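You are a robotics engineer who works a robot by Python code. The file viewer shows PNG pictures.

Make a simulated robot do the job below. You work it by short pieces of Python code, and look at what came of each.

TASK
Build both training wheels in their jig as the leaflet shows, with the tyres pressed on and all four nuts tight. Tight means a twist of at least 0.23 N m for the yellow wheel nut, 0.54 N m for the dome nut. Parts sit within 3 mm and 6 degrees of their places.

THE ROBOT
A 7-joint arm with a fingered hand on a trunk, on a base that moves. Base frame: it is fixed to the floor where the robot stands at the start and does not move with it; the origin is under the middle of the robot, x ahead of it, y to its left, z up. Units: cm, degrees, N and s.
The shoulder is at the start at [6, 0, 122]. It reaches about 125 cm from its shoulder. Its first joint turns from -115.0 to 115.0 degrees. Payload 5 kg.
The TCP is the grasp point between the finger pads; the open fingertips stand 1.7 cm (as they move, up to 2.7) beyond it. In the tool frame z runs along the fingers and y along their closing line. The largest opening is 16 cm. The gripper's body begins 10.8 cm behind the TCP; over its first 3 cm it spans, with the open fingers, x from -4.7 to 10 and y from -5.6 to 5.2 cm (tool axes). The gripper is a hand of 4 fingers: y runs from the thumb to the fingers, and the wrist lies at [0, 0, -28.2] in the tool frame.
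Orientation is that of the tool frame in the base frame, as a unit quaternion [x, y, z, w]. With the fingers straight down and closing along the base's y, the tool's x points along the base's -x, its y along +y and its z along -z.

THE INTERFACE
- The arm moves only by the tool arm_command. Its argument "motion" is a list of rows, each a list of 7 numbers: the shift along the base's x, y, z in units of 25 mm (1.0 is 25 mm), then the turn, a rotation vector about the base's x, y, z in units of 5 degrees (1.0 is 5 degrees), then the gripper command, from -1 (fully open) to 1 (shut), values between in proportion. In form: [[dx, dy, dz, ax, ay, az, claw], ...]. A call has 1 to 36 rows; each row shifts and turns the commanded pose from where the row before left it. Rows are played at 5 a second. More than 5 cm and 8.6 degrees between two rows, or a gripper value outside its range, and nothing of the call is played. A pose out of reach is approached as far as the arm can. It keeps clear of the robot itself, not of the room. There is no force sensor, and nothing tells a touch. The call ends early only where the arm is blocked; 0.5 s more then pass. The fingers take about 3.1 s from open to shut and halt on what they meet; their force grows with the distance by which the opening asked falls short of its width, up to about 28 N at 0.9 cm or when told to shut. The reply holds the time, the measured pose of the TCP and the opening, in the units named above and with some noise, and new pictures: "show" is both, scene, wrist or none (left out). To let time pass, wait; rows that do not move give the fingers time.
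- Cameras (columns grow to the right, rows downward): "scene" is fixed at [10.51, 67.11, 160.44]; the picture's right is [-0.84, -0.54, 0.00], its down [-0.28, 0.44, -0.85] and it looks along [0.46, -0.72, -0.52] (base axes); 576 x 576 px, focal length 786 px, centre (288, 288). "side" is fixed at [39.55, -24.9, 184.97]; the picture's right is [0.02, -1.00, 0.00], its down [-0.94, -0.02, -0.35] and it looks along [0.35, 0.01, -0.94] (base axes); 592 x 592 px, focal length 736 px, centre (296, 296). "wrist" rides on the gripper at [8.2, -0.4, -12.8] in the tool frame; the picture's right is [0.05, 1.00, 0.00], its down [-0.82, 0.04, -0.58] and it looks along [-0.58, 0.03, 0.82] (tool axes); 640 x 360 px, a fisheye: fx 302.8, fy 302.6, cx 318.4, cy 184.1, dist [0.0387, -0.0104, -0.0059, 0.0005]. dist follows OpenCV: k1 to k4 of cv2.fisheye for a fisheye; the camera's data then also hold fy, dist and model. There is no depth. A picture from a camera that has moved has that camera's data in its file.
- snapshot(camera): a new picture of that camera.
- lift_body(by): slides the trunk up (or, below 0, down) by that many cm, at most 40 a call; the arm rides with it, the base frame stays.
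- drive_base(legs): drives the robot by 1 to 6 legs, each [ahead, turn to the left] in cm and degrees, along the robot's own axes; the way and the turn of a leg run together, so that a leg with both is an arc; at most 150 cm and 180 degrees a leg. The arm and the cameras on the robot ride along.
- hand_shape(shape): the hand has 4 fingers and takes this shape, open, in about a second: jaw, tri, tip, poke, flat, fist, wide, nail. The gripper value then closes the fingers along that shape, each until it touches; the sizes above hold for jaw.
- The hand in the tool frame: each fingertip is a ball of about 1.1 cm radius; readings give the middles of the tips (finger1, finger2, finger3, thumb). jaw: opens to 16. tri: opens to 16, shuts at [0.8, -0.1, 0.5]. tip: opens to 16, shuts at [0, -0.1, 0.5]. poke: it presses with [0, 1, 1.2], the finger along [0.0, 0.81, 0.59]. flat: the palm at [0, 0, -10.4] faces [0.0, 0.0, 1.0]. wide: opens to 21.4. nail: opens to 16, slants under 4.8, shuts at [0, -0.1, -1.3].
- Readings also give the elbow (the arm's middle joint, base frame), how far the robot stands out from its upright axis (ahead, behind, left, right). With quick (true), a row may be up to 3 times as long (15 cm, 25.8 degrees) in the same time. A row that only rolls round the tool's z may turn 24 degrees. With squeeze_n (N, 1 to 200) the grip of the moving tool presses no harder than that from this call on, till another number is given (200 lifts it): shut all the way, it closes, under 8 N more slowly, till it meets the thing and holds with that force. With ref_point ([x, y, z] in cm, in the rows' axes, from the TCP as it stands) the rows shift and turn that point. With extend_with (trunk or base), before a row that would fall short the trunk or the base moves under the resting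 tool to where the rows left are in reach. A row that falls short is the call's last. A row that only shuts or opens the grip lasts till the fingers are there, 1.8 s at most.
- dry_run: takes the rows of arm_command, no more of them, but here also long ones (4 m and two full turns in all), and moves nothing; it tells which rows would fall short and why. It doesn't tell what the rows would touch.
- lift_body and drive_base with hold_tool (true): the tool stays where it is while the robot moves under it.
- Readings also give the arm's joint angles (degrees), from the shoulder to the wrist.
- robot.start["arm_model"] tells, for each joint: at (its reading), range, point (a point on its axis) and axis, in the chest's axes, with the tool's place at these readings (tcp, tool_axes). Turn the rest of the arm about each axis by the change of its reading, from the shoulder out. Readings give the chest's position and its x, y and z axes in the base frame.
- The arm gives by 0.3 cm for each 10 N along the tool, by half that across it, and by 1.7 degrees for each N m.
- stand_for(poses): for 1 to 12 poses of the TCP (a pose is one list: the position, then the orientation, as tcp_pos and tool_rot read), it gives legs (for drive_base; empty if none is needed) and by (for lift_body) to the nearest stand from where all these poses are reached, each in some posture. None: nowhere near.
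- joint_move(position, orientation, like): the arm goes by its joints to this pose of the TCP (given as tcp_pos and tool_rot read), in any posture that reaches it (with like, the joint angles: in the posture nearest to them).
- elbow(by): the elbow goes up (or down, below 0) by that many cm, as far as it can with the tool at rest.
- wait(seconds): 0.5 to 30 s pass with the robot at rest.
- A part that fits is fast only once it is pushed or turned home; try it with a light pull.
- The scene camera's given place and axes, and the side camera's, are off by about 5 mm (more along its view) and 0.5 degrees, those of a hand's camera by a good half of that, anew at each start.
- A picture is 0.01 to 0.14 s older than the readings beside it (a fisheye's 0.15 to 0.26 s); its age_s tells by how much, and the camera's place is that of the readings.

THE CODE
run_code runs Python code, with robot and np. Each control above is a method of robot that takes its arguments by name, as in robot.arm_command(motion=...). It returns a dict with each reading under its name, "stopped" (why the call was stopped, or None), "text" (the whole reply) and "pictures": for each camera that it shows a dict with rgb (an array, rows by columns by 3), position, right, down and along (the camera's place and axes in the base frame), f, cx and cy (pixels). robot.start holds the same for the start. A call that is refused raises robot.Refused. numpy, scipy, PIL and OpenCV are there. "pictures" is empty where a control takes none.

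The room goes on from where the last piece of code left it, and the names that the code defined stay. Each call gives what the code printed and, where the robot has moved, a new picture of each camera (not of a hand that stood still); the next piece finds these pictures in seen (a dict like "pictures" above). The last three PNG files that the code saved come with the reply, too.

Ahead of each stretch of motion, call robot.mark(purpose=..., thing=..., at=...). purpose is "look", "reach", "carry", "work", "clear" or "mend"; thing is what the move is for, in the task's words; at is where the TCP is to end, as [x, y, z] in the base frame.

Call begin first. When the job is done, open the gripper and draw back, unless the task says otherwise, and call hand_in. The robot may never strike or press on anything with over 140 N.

Request:
begin()

```text
The code runs in /workdir/runs/start0.
t: 0.0
tcp_pos: [45.07, -45.27, 107.84]
tool_rot: [-0.001, 1.0, 0.0, 0.001]
width: 16.0
shape: jaw
fingertips: [[2.96, 8.96, 0.68], [-0.01, 8.97, 0.69], [-2.98, 8.99, 0.71], [-0.02, -9.25, 0.35]]
joint angles: [72.9, 26.8, 29.3, 111.3, -17.7, 46.3, -123.9]
elbow: [15.33, -24.14, 164.82]
trunk travel left (down, up): [-57.5, 41.5]
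robot x, y, heading: [-0.1, -0.67, 0.1]
stands out: [51.8, 31.0, 35.0, 56.2]
chest position: [-0.1, -0.07, 122.05]
chest axes: [[1.0, 0.0, 0.0], [0.0, 1.0, 0.0001], [0.0, -0.0001, 1.0]]
at 0 s; pictures: scene, wrist, side
```

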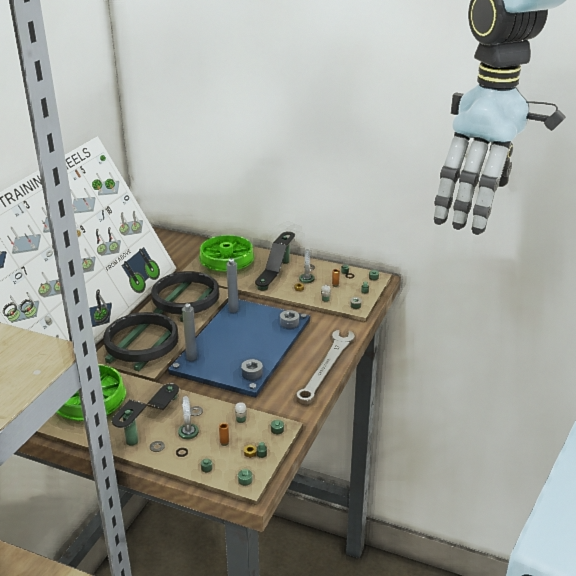

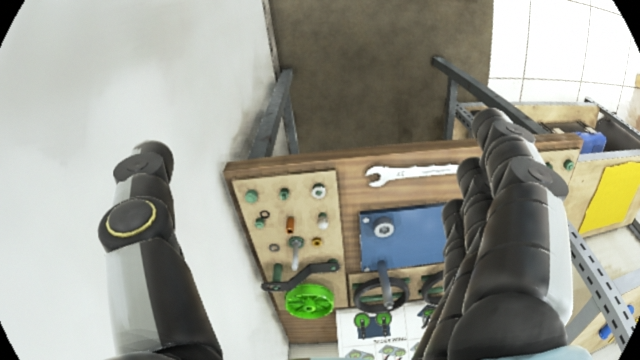

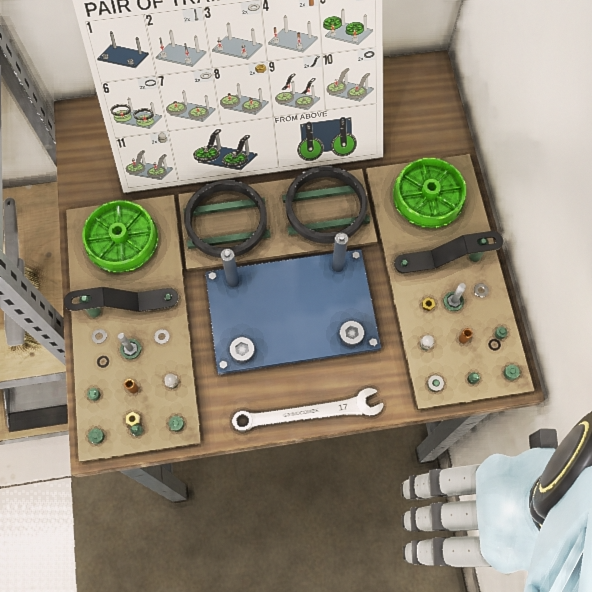

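```python
import numpy as np, cv2, json
from PIL import Image
s=robot.start
for k,v in s.items():
    if k not in ('pictures',): print(k, v)
P=s['pictures']
for c in P:
    print(c,{k:(v if k!='rgb' else v.shape) for k,v in P[c].items()})
def crop(img,x0,y0,x1,y1,sc,name):
    im=Image.fromarray(img[y0:y1,x0:x1]).resize((int((x1-x0)*sc),int((y1-y0)*sc)),Image.LANCZOS); im.save(name); return im
crop(P['side']['rgb'],70,0,400,200,4,'a.png')
crop(P['scene']['rgb'],0,130,200,350,5,'b.png')
```

```text
stopped None
text t: 0.0
tcp_pos: [45.07, -45.27, 107.84]
tool_rot: [-0.001, 1.0, 0.0, 0.001]
width: 16.0
shape: jaw
fingertips: [[2.96, 8.96, 0.68], [-0.01, 8.97, 0.69], [-2.98, 8.99, 0.71], [-0.02, -9.25, 0.35]]
joint angles: [72.9, 26.8, 29.3, 111.3, -17.7, 46.3, -123.9]
elbow: [15.33, -24.14, 164.82]
trunk travel left (down, up): [-57.5, 41.5]
robot x, y, heading: [-0.1, -0.67, 0.1]
stands out: [51.8, 31.0, 35.0, 56.2]
chest position: [-0.1, -0.07, 122.05]
chest axes: [[1.0, 0.0, 0.0], [0.0, 1.0, 0.0001], [0.0, -0.0001, 1.0]]
t 0.0
tcp_pos [45.07, -45.27, 107.84]
tool_rot [-0.001, 1.0, 0.0, 0.001]
width 16.0
shape jaw
fingertips [[2.96, 8.96, 0.68], [-0.01, 8.97, 0.69], [-2.98, 8.99, 0.71], [-0.02, -9.25, 0.35]]
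joint angles [72.9, 26.8, 29.3, 111.3, -17.7, 46.3, -123.9]
elbow [15.33, -24.14, 164.82]
trunk travel left (down, up) [-57.5, 41.5]
robot x, y, heading [-0.1, -0.67, 0.1]
stands out [51.8, 31.0, 35.0, 56.2]
chest position [-0.1, -0.07, 122.05]
chest axes [[1.0, 0.0, 0.0], [0.0, 1.0, 0.0001], [0.0, -0.0001, 1.0]]
arm_model {'at': [72.9, 26.8, 29.25, 111.3, -17.7, 46.28, -123.89], 'range': [[-112.0, 112.0], [-18.0, 155.0], [-147.0, 147.0], [2.0, 147.0], [-164.0, 164.0], [-115.0, 115.0], [-172.0, 172.0]], 'point': [[6.0, 0.01, -9.99], [6.0, 0.02, 0.01], [7.98, -6.44, 13.38], [15.62, -24.09, 42.87], [26.1, -32.71, 35.66], [44.91, -45.34, 14.01], [44.91, -45.34, 7.01]], 'axis': [[0.0, -0.0001, -1.0], [0.9558, 0.294, 0.0], [0.1325, -0.4309, 0.8926], [0.7057, 0.6734, 0.2203], [0.6003, -0.4031, -0.6907], [0.5579, 0.8299, 0.0005], [0.0007, 0.0001, -1.0]], 'slides': [False, False, False, False, False, False, False], 'tcp': [44.92, -45.34, -14.16], 'tool_axes': [[-1.0, 0.0005, -0.0007], [0.0005, 1.0, 0.0001], [0.0007, 0.0001, -1.0]]}
scene {'position': array([ 10.51,  67.11, 160.44]), 'right': array([-0.8428, -0.5382,  0.    ]), 'down': array([-0.2808,  0.4398, -0.8531]), 'along': array([ 0.4591, -0.719 , -0.5218]), 'f': 786.4, 'cx': 288.0, 'cy': 288.0, 'age_s': 0.104, 'rgb': (576, 576, 3)}
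wrist {'position': array([ 36.63, -45.75, 120.71]), 'right': array([-5.110e-02,  9.987e-01,  5.000e-04]), 'down': array([0.8158, 0.0415, 0.5769]), 'along': array([ 0.5761,  0.0299, -0.8168]), 'f': 302.8, 'cx': 318.4, 'cy': 184.1, 'fy': 302.6, 'dist': array([ 0.0387, -0.0104, -0.0059,  0.0005]), 'model': 'fisheye', 'age_s': 0.186, 'rgb': (360, 640, 3)}
side {'position': array([ 39.55, -24.9 , 184.97]), 'right': array([ 0.0208, -0.9998,  0.    ]), 'down': array([-0.935 , -0.0194, -0.3542]), 'along': array([ 0.3542,  0.0074, -0.9352]), 'f': 736.2, 'cx': 296.0, 'cy': 296.0, 'age_s': 0.109, 'rgb': (592, 592, 3)}
at 0 s; pictures: a.png, b.png
```

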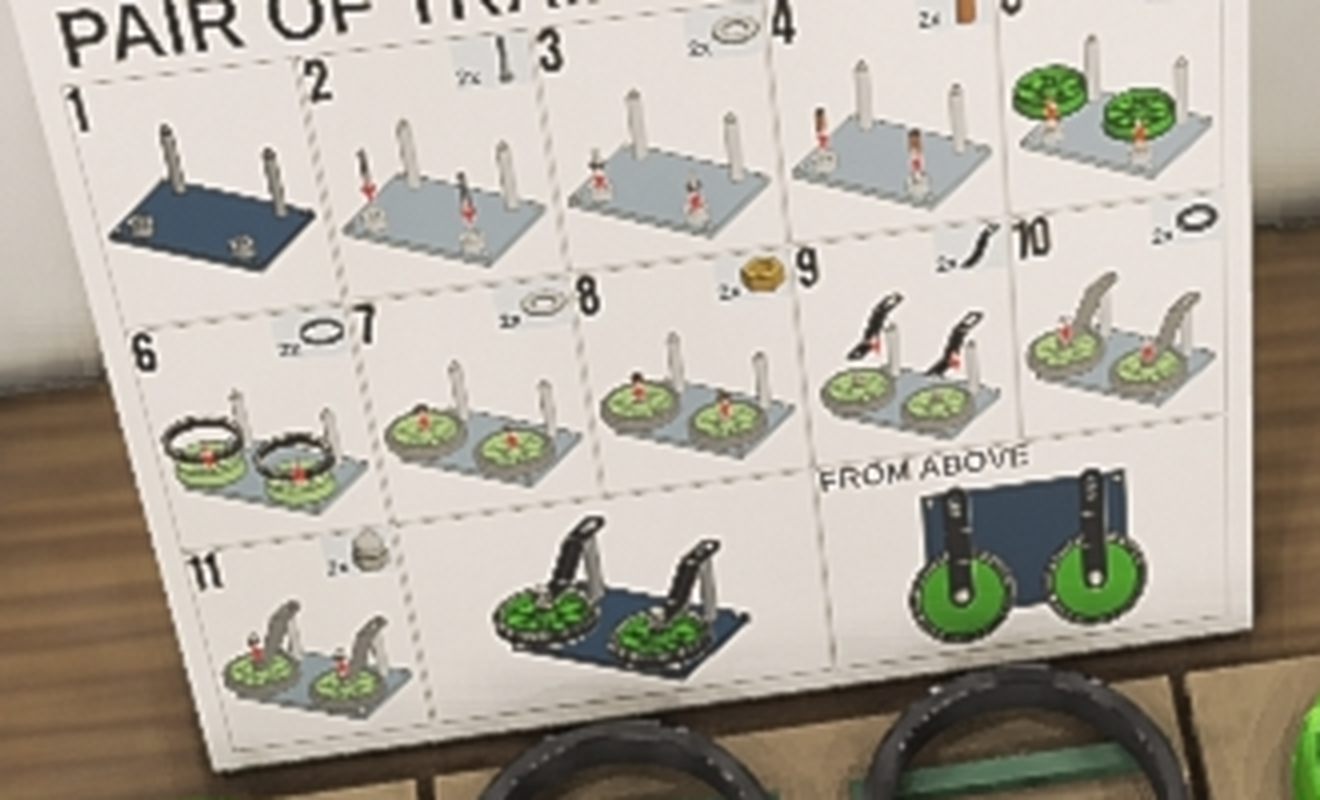

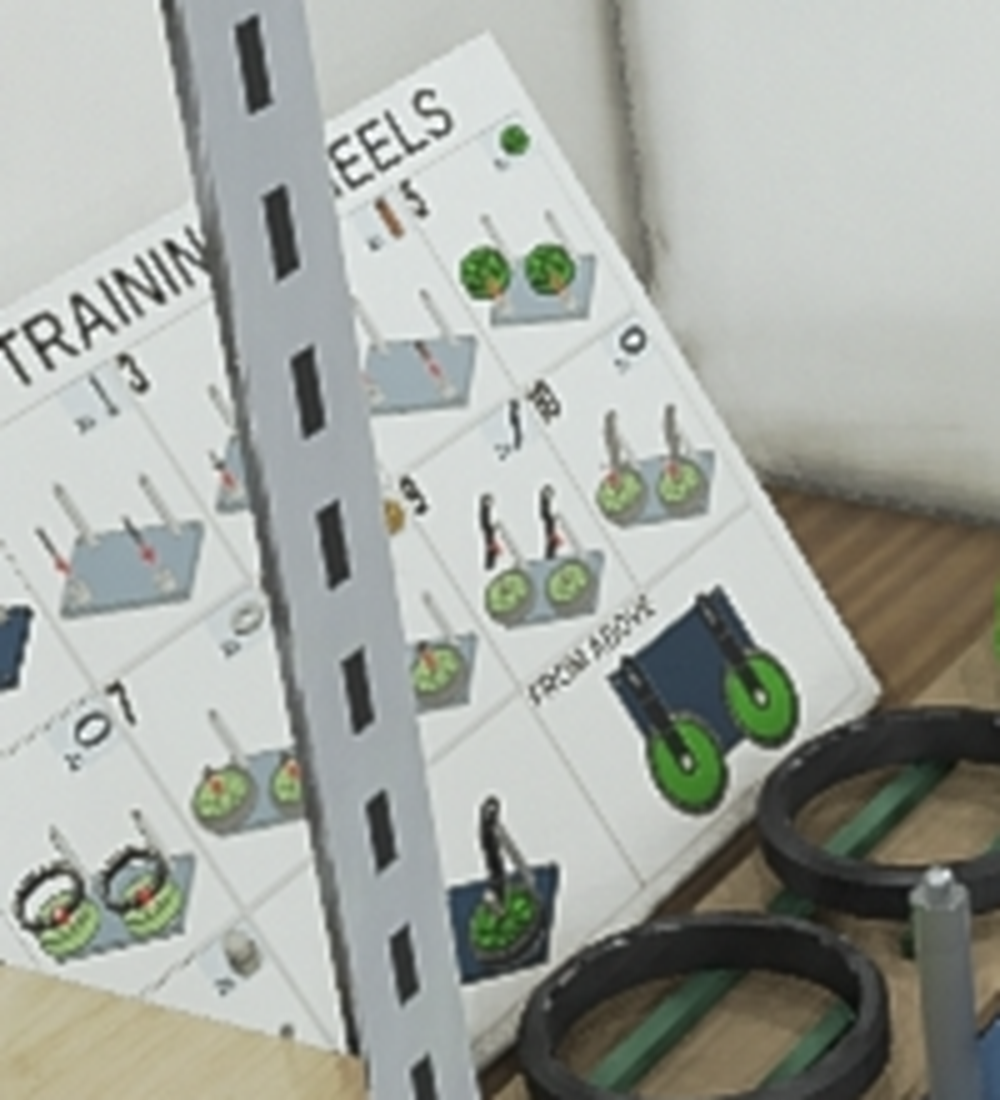

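```python
def snap(cam,n=1):
    acc=None
    for i in range(n):
        r=robot.snapshot(camera=cam)
        p=r['pictures'][cam]
        a=p['rgb'].astype(np.float32)
        acc=a if acc is None else acc+a
    p=dict(p); p['rgb']=np.clip(acc/n+0.5,0,255).astype(np.uint8)
    return p
S0=snap('side',8); C0=snap('scene',8); W0=snap('wrist',8)
Image.fromarray(S0['rgb']).save('S0.png');Image.fromarray(C0['rgb']).save('C0.png');Image.fromarray(W0['rgb']).save('W0.png')
crop(S0['rgb'],55,190,215,470,5,'a.png')
crop(S0['rgb'],370,145,550,420,5,'b.png')
crop(S0['rgb'],175,155,400,445,4.5,'c.png')
print(robot.snapshot(camera='side')['text'])
```

```text
taken
at 0 s; pictures: a.png, b.png, c.png
```

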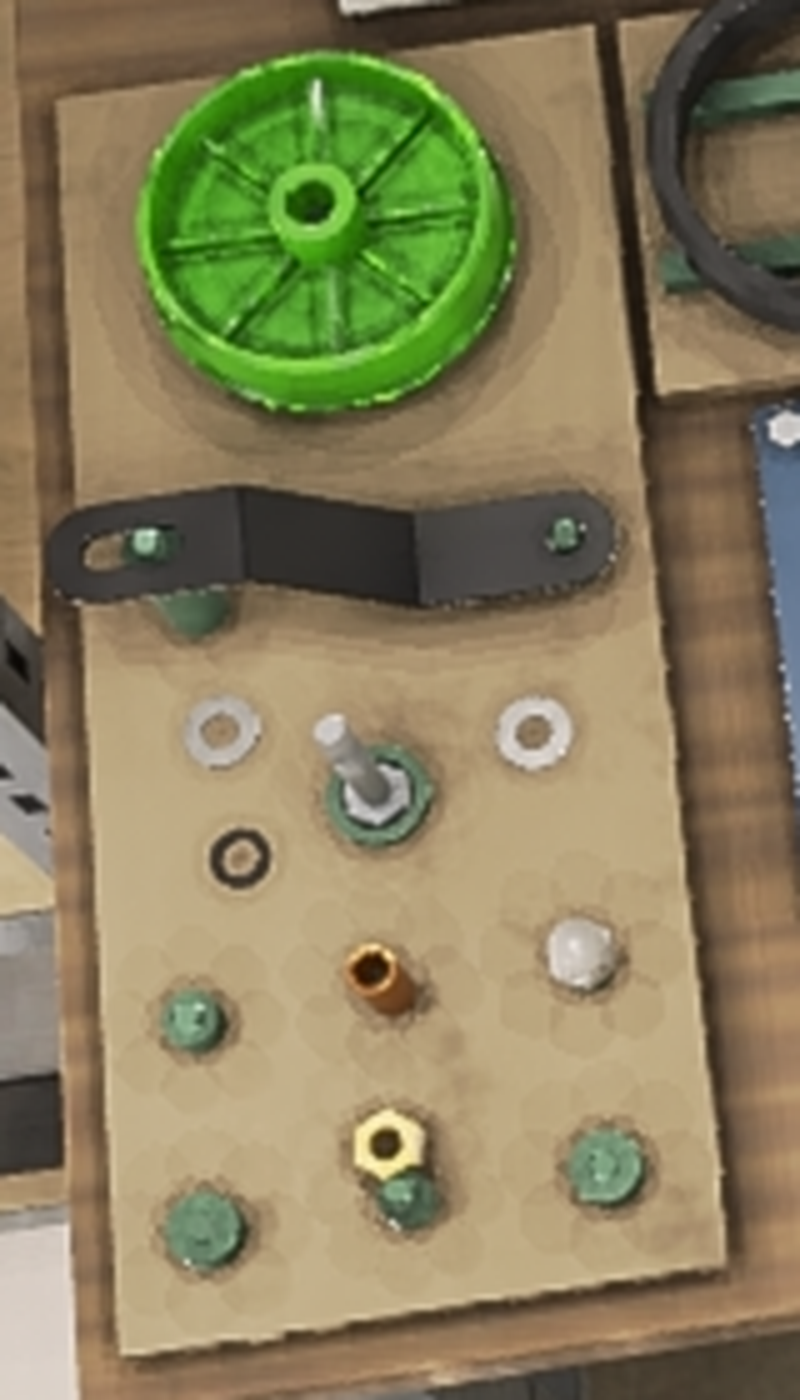

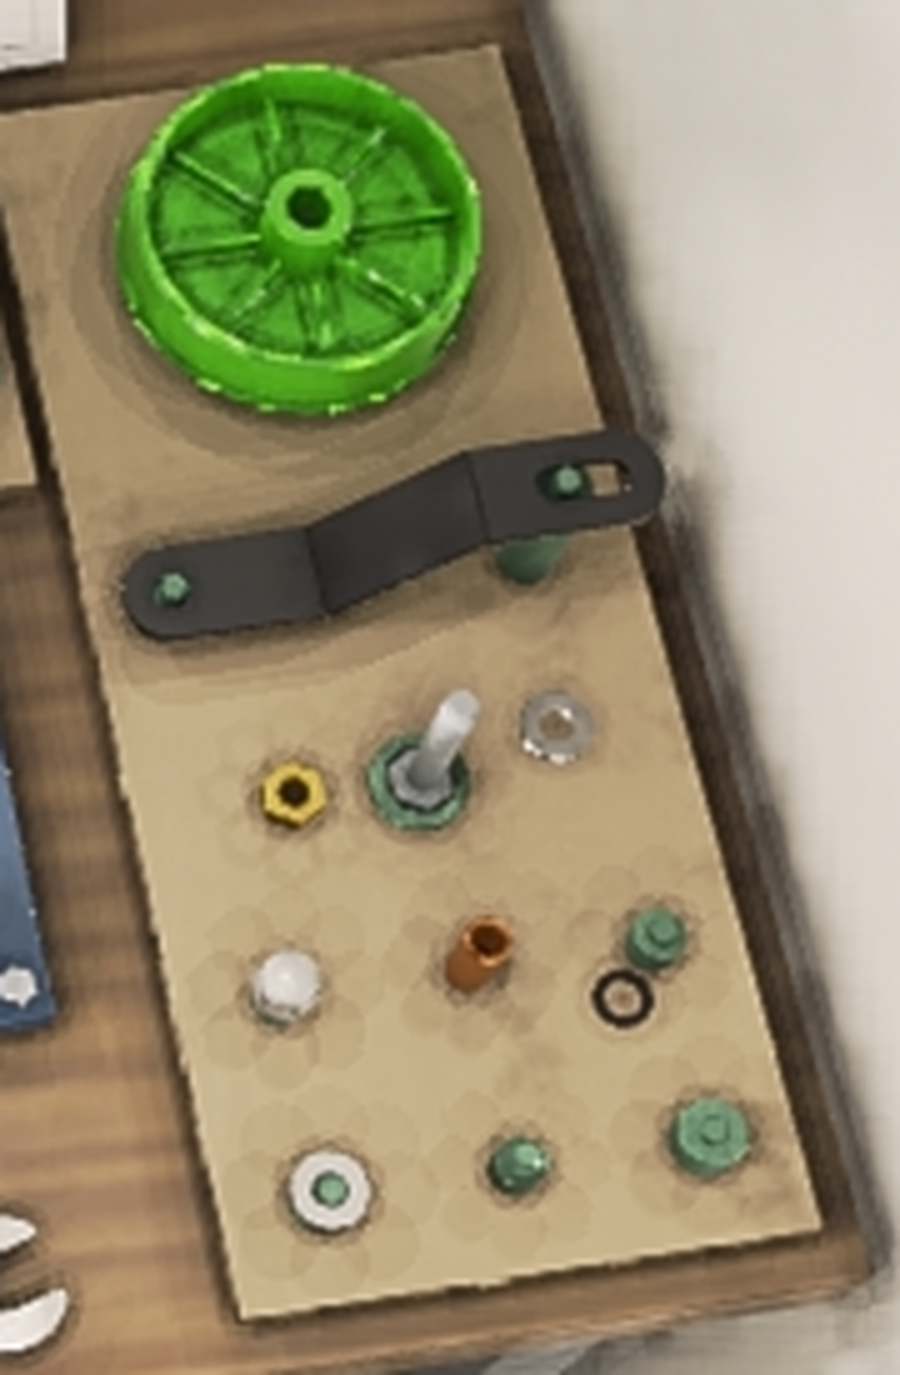

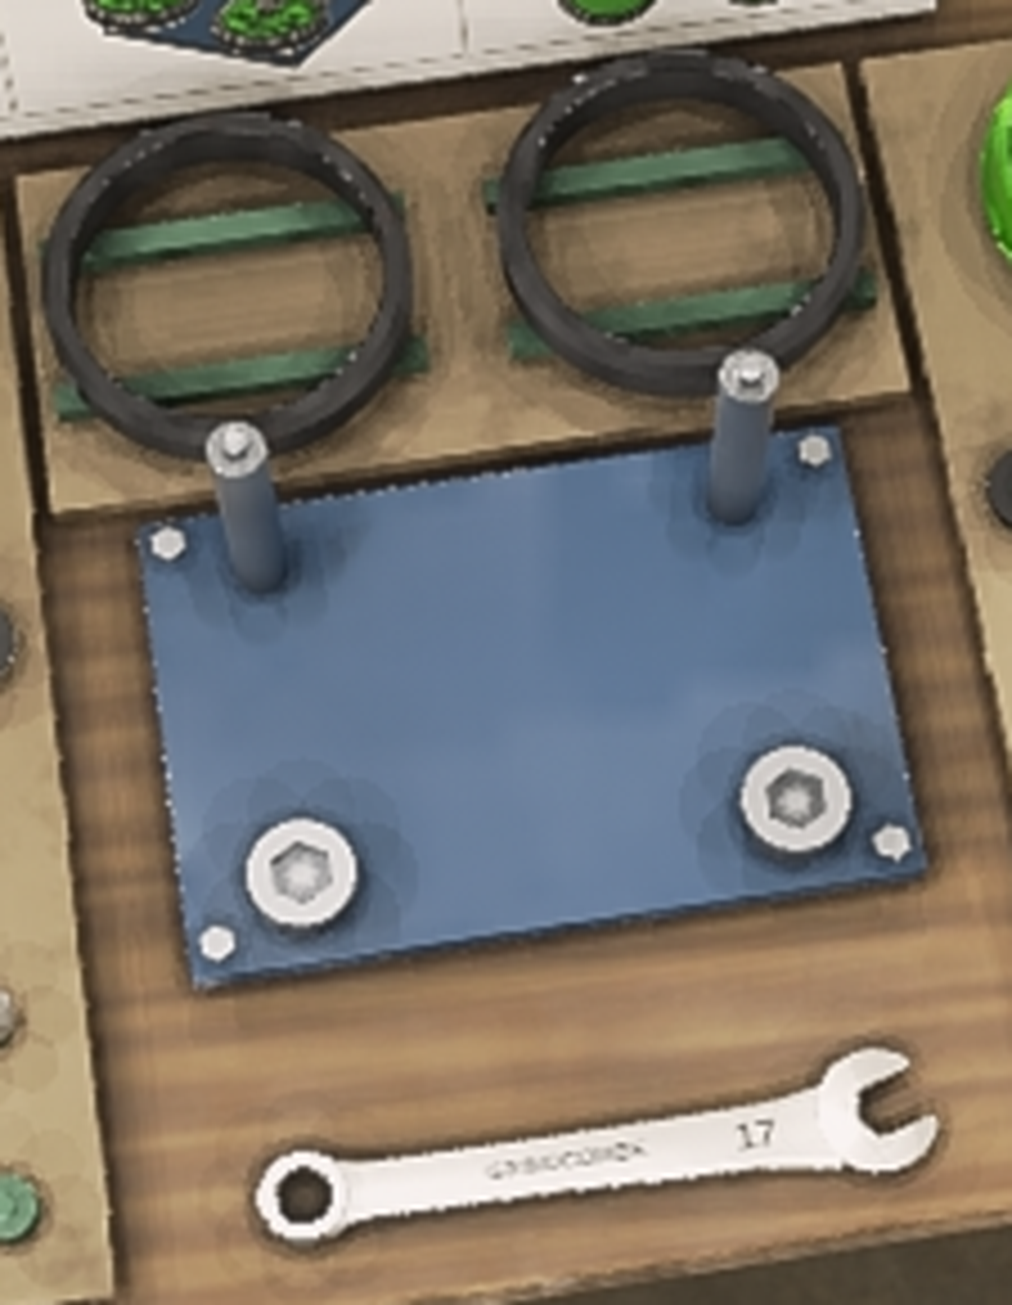

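```python
crop(C0['rgb'],40,350,310,510,5,'a.png')
crop(C0['rgb'],180,220,410,420,5,'b.png')
crop(W0['rgb'],210,140,480,350,5,'c.png')
```

```text
at 0 s; pictures: a.png, b.png, c.png
```

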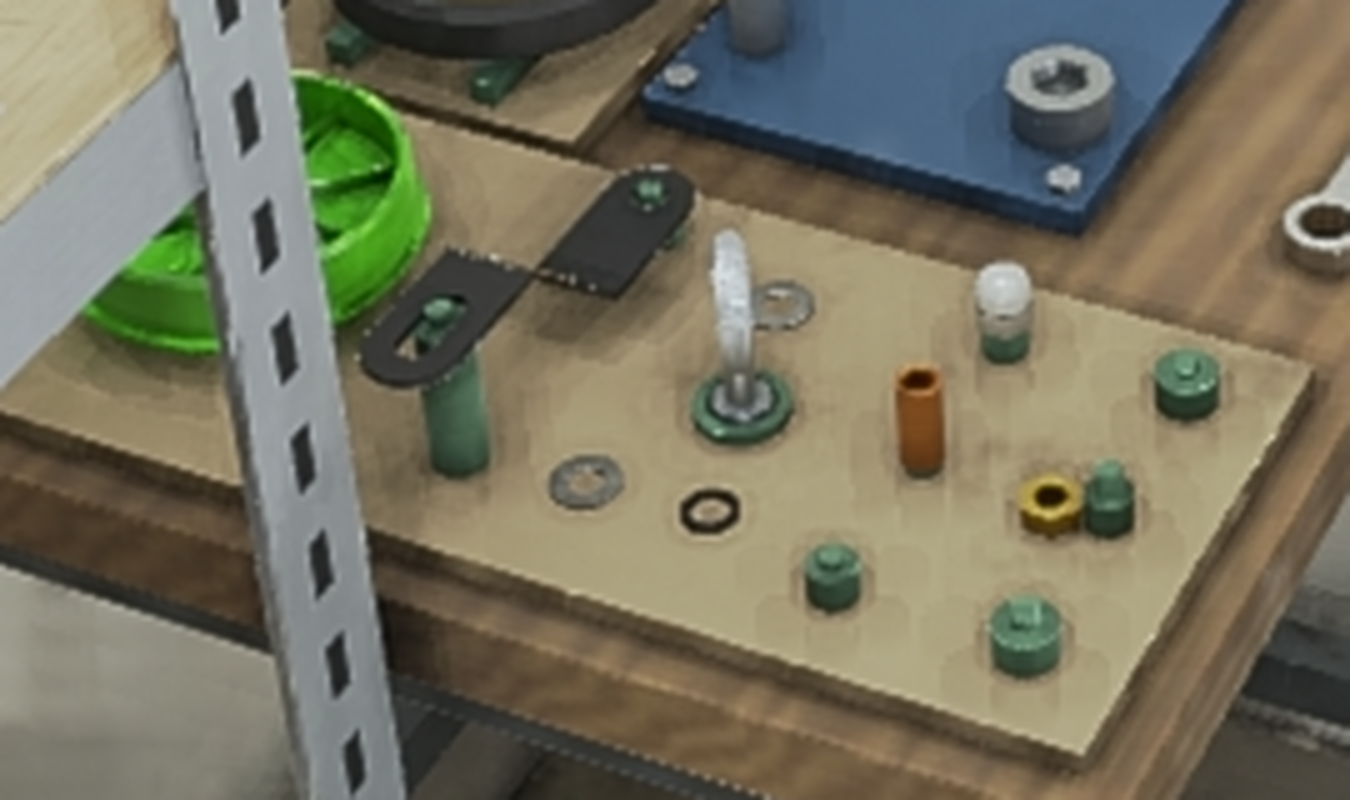

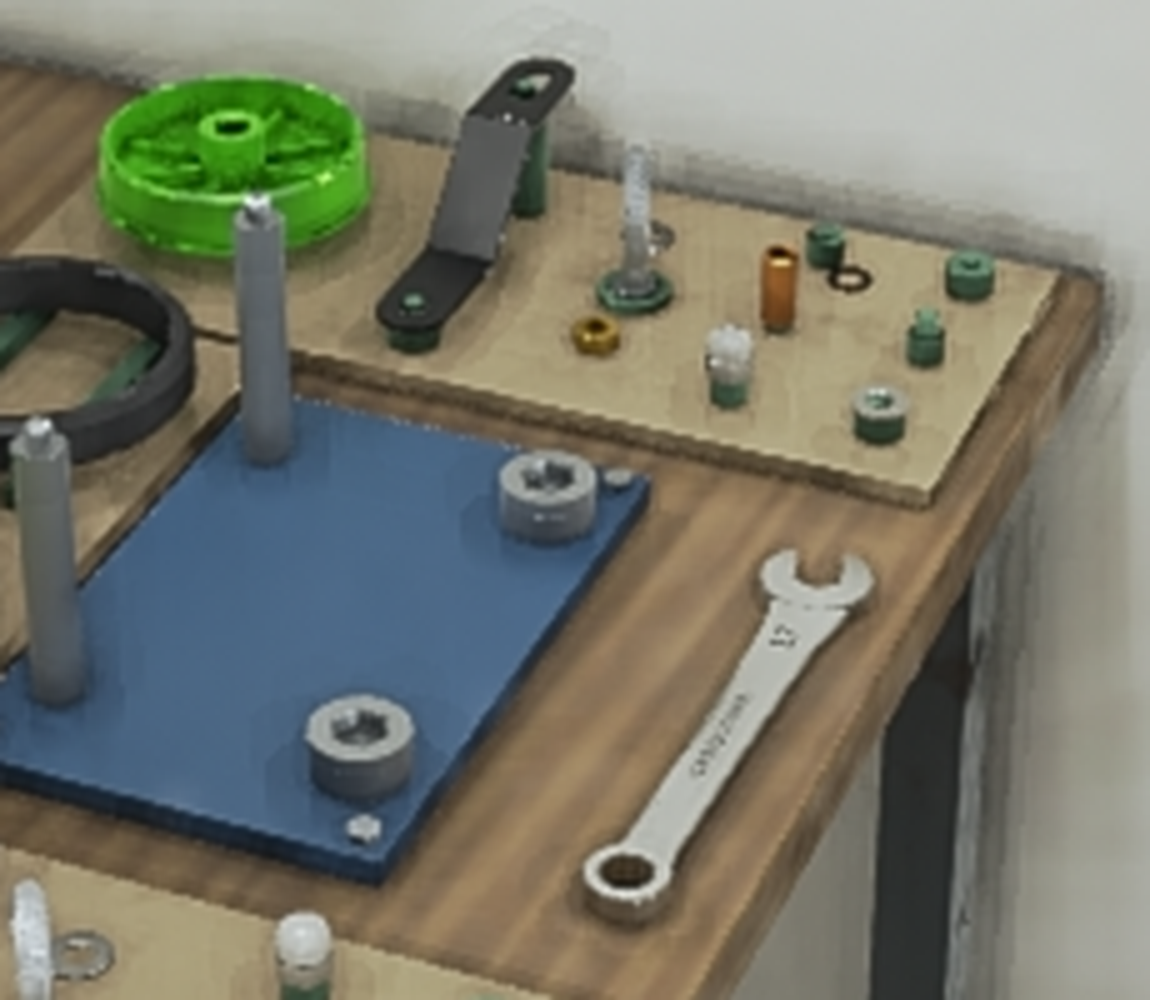

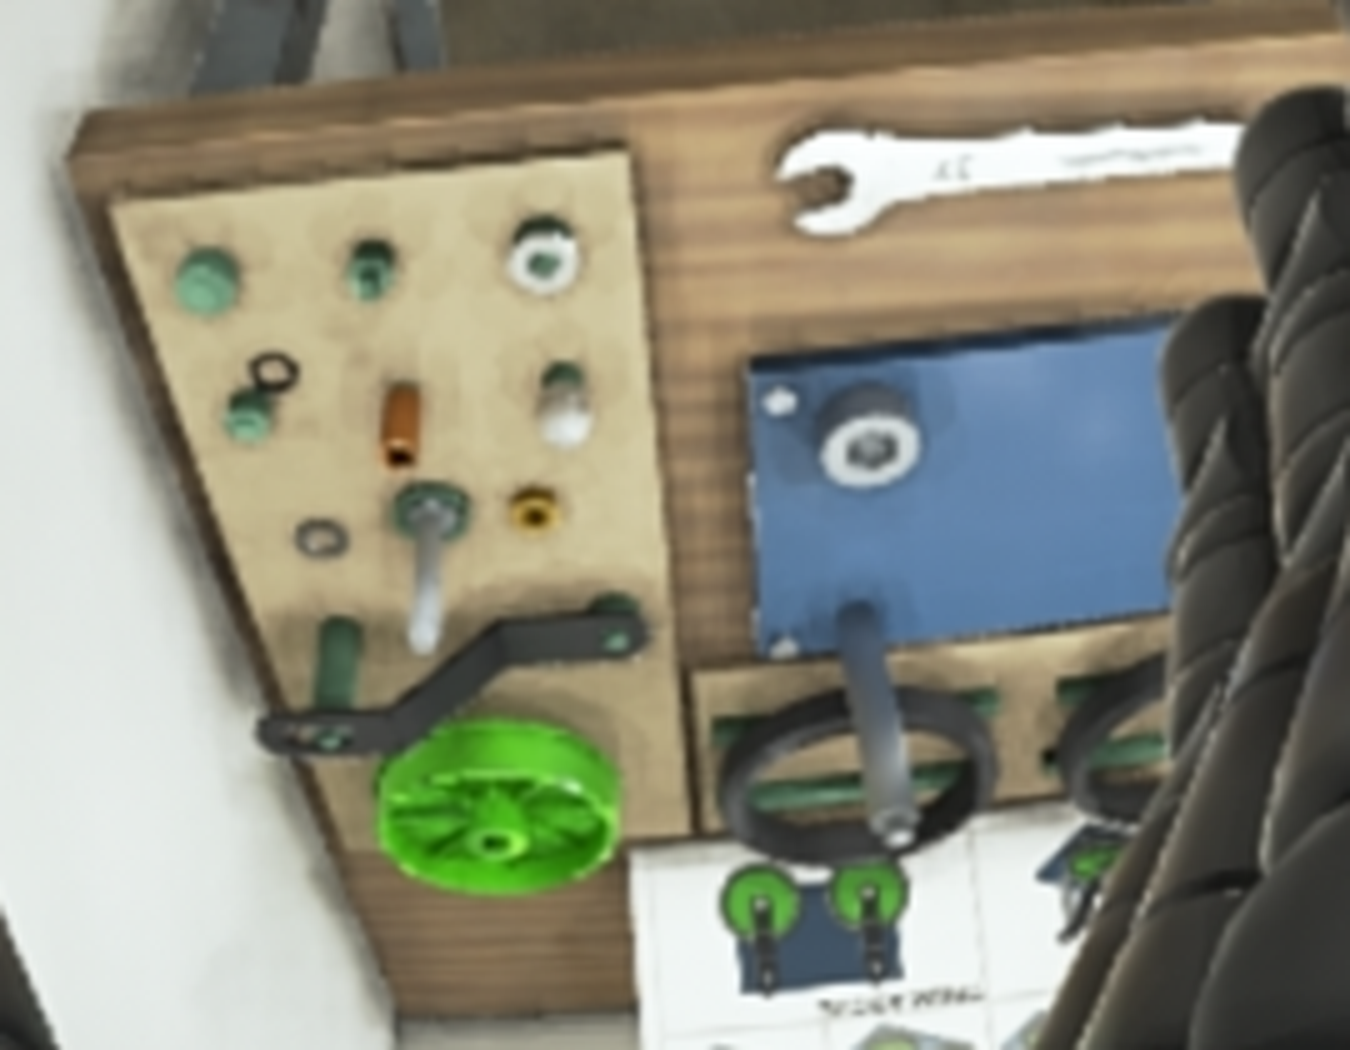

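```python
from scipy.spatial.transform import Rotation as Rot
from scipy.optimize import least_squares
np.set_printoptions(precision=2,suppress=True,linewidth=160)
def camR(p):
    R=np.array([p['right'],p['down'],p['along']]).T
    u,_,vt=np.linalg.svd(R); return u@vt
def mkcam(p):
    c=dict(pos=np.array(p['position'],float),R=camR(p),fx=p['f'],fy=p.get('fy',p['f']),cx=p['cx'],cy=p['cy'],dist=p.get('dist'))
    return c
def proj(c,X):
    X=np.asarray(X,float); q=(X-c['pos'])@c['R']
    if c['dist'] is None:
        return np.stack([c['fx']*q[...,0]/q[...,2]+c['cx'],c['fy']*q[...,1]/q[...,2]+c['cy']],-1)
    r=np.hypot(q[...,0],q[...,1])+1e-12; th=np.arctan2(r,q[...,2]); k=c['dist']
    td=th*(1+k[0]*th**2+k[1]*th**4+k[2]*th**6+k[3]*th**8)
    return np.stack([c['fx']*td*q[...,0]/r+c['cx'],c['fy']*td*q[...,1]/r+c['cy']],-1)
def ray(c,uv):
    uv=np.asarray(uv,float); x=(uv[...,0]-c['cx'])/c['fx']; y=(uv[...,1]-c['cy'])/c['fy']
    if c['dist'] is None: d=np.stack([x,y,np.ones_like(x)],-1)
    else:
        td=np.hypot(x,y)+1e-12; th=td.copy(); k=c['dist']
        for i in range(12):
            th=th-(th*(1+k[0]*th**2+k[1]*th**4+k[2]*th**6+k[3]*th**8)-td)/(1+3*k[0]*th**2+5*k[1]*th**4+7*k[2]*th**6+9*k[3]*th**8)
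        d=np.stack([np.sin(th)*x/td,np.sin(th)*y/td,np.cos(th)],-1)
    d=d/np.linalg.norm(d,axis=-1,keepdims=True)
    return d@c['R'].T
def onz(c,uv,z):
    d=ray(c,uv); return c['pos']+d*((z-c['pos'][2])/d[...,2])[...,None]
def adj(c,d):
    c=dict(c); c['pos']=c['pos']+d[:3]; c['R']=Rot.from_rotvec(np.radians(d[3:6])).as_matrix()@c['R']; return c
cS,cC,cW=mkcam(S0),mkcam(C0),mkcam(W0)
def T(x0,y0,sc,d): return {k:(x0+v[0]/sc,y0+v[1]/sc) for k,v in d.items()}
oS={};oC={};oW={}
oS.update(T(55,190,5,dict(Lw1=(222,732),Lw2=(534,733),Lblk=(240,858),Lbolt=(331,730),Lsl=(373,967),Lnut=(387,1142),Lslot=(146,541),Lhole=(565,530),LtNL=(122,1356),LtNR=(725,1266))))
oC.update(T(40,350,5,dict(Lw1=(586,481),Lw2=(780,305),Lblk=(710,511),Lbolt=(730,238),Lsl=(919,378),Lnut=(1051,496),Lslot=(438,308),Lhole=(650,187),LtNL=(1085,752),LtNR=(1312,367),scFL=(680,75))))
oS.update(T(370,145,5,dict(Rw1=(556,726),Rw2=(330,1190),Rblk=(622,997),Rbolt=(459,706),Rsl=(488,937),Rnut=(294,792),Rslot=(567,481),Rhole=(173,585),Rhub=(309,206),RtNL=(241,1318),RtNR=(820,1226))))
oC.update(T(180,220,5,dict(Rw2=(880,402),Rblk=(849,278),Rbolt=(637,150),Rsl=(779,253),Rnut=(595,326),Rhole=(413,299),Rslot=(525,88),Rhub=(232,126),RtNL=(928,488),RtNR=(1060,270),postR=(257,202),postL=(39,425),sockR=(547,471),sockL=(360,726),scNR=(619,477),scNL=(364,826),ring=(627,870))))
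oS.update(T(175,155,4.5,dict(postL=(236,440),postR=(749,373),sockL=(301,872),sockR=(796,798),scNL=(217,942),scNR=(891,842),scFL=(168,543),ring=(303,1194))))
oW.update(T(210,140,5,dict(Rw2=(544,262),Rblk=(274,372),Rw1=(321,538),Rnut=(535,514),Rsl=(400,457),Rbolt=(423,640),Rhole=(617,638),Rslot=(333,739),Rhub=(490,842),sockR=(870,449),scNR=(779,402),postR=(899,833),RtNL=(628,152),RtNR=(111,207))))
def tri(obs):
    A=np.zeros((3,3));b=np.zeros(3)
    for c,uv in obs:
        d=ray(c,uv); M=np.eye(3)-np.outer(d,d); A+=M; b+=M@c['pos']
    return np.linalg.solve(A,b)
names=list(oS)
cams=[cS,cC,cW]; O=[oS,oC,oW]
X0=np.array([tri([(c,o[n]) for c,o in zip(cams,O) if n in o]) for n in names])
def res(x):
    cs=[adj(c,x[6*i:6*i+6]) for i,c in enumerate(cams)]
    X=x[18:].reshape(-1,3); r=[]
    for c,o in zip(cs,O):
        for j,n in enumerate(names):
            if n in o: r+=list((proj(c,X[j])-o[n])/0.4)
    r+=list(x[0:3]/0.5)+list(x[3:6]/0.4)+list(x[6:9]/0.5)+list(x[9:12]/0.4)+list(x[12:15]/0.3)+list(x[15:18]/0.3)
    ix=names.index
    for a,b in [('Lw1','Lw2'),('Lw1','Rw1'),('Lblk','Rblk'),('Lw1','Lblk'),('postL','postR'),('sockL','sockR'),('Lsl','Rsl'),('Lbolt','Rbolt'),('Lnut','Rnut'),('LtNL','RtNR'),('LtNR','RtNL'),('LtNL','LtNR'),('scNL','scFL'),('scNL','scNR')]:
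        r.append((X[ix(a),2]-X[ix(b),2])/0.05)
    return np.array(r)
sol=least_squares(res,np.r_[np.zeros(18),X0.ravel()])
print(sol.x[:18].reshape(3,6), sol.cost)
Xs=dict(zip(names,sol.x[18:].reshape(-1,3)))
for n,x0 in zip(names,X0): print(n,Xs[n],x0)
cS1,cC1,cW1=[adj(c,sol.x[6*i:6*i+6]) for i,c in enumerate(cams)]
```

```text
[[ 0.36  0.16 -0.52  0.07  0.05 -0.35]
 [-0.41  0.08  0.2   0.11 -0.06 -0.26]
 [ 0.02 -0.09  0.11  0.16 -0.06  0.11]] 22.64155189702061
Lw1 [72.29  4.86 80.88] [72.31  5.06 80.95]
Lw2 [72.37 -4.36 80.88] [72.47 -4.19 80.91]
Lblk [68.45  3.91 80.88] [68.47  4.09 80.96]
Lbolt [70.32 -0.05 87.42] [70.37  0.16 87.49]
Lsl [64.45 -1.05 84.12] [64.51 -0.9  84.17]
Lnut [60.06 -1.31 81.52] [60.12 -1.19 81.59]
Lslot [76.18  6.02 86.51] [76.19  6.28 86.58]
Lhole [78.08 -5.14 82.59] [78.2  -4.94 82.59]
LtNL [54.14  5.68 80.74] [54.13  5.77 80.86]
LtNR [ 56.94 -10.87  80.73] [ 57.09 -10.83  80.73]
Rw1 [ 80.39 -51.96  80.88] [ 80.63 -52.18  80.5 ]
Rw2 [ 65.66 -44.13  82.05] [ 66.01 -44.25  81.78]
Rblk [ 71.88 -53.27  80.88] [ 72.37 -53.49  80.49]
Rbolt [ 78.39 -47.58  87.4 ] [ 78.95 -47.76  86.97]
Rsl [ 72.6  -48.65  84.11] [ 73.07 -48.81  83.75]
Rnut [ 77.91 -43.81  81.52] [ 78.38 -43.92  81.15]
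Rslot [ 85.92 -51.32  86.43] [ 86.58 -51.49  85.98]
Rhole [ 84.07 -40.3   82.52] [ 84.56 -40.36  82.13]
Rhub [ 95.85 -44.72  84.78] [ 96.58 -44.87  84.3 ]
RtNL [ 62.23 -41.66  80.74] [ 62.53 -41.76  80.54]
RtNR [ 65.12 -58.43  80.75] [ 65.55 -58.68  80.45]
postL [ 81.15 -14.59  91.8 ] [ 81.4  -14.4   91.71]
postR [ 83.68 -30.27  91.8 ] [ 84.16 -30.23  91.47]
sockL [ 70.06 -16.4   82.97] [ 70.28 -16.3   82.89]
sockR [ 72.77 -32.23  82.97] [ 73.1  -32.26  82.71]
scNL [ 68.12 -13.69  81.45] [ 68.29 -13.58  81.45]
scNR [ 71.8  -35.43  81.45] [ 72.15 -35.49  81.15]
scFL [ 81.95 -11.34  81.44] [ 82.15 -11.15  81.39]
ring [ 60.1  -16.74  81.03] [ 60.29 -16.71  81.03]
at 0 s; pictures: none, as the robot has not moved
```

```python
crop(S0['rgb'],0,0,592,592,2.2,'a.png')
crop(C0['rgb'],0,0,576,576,2.2,'b.png')
crop(W0['rgb'],320,0,640,360,3.5,'c.png')
```

```text
at 0 s; pictures: a.png, b.png, c.png
```

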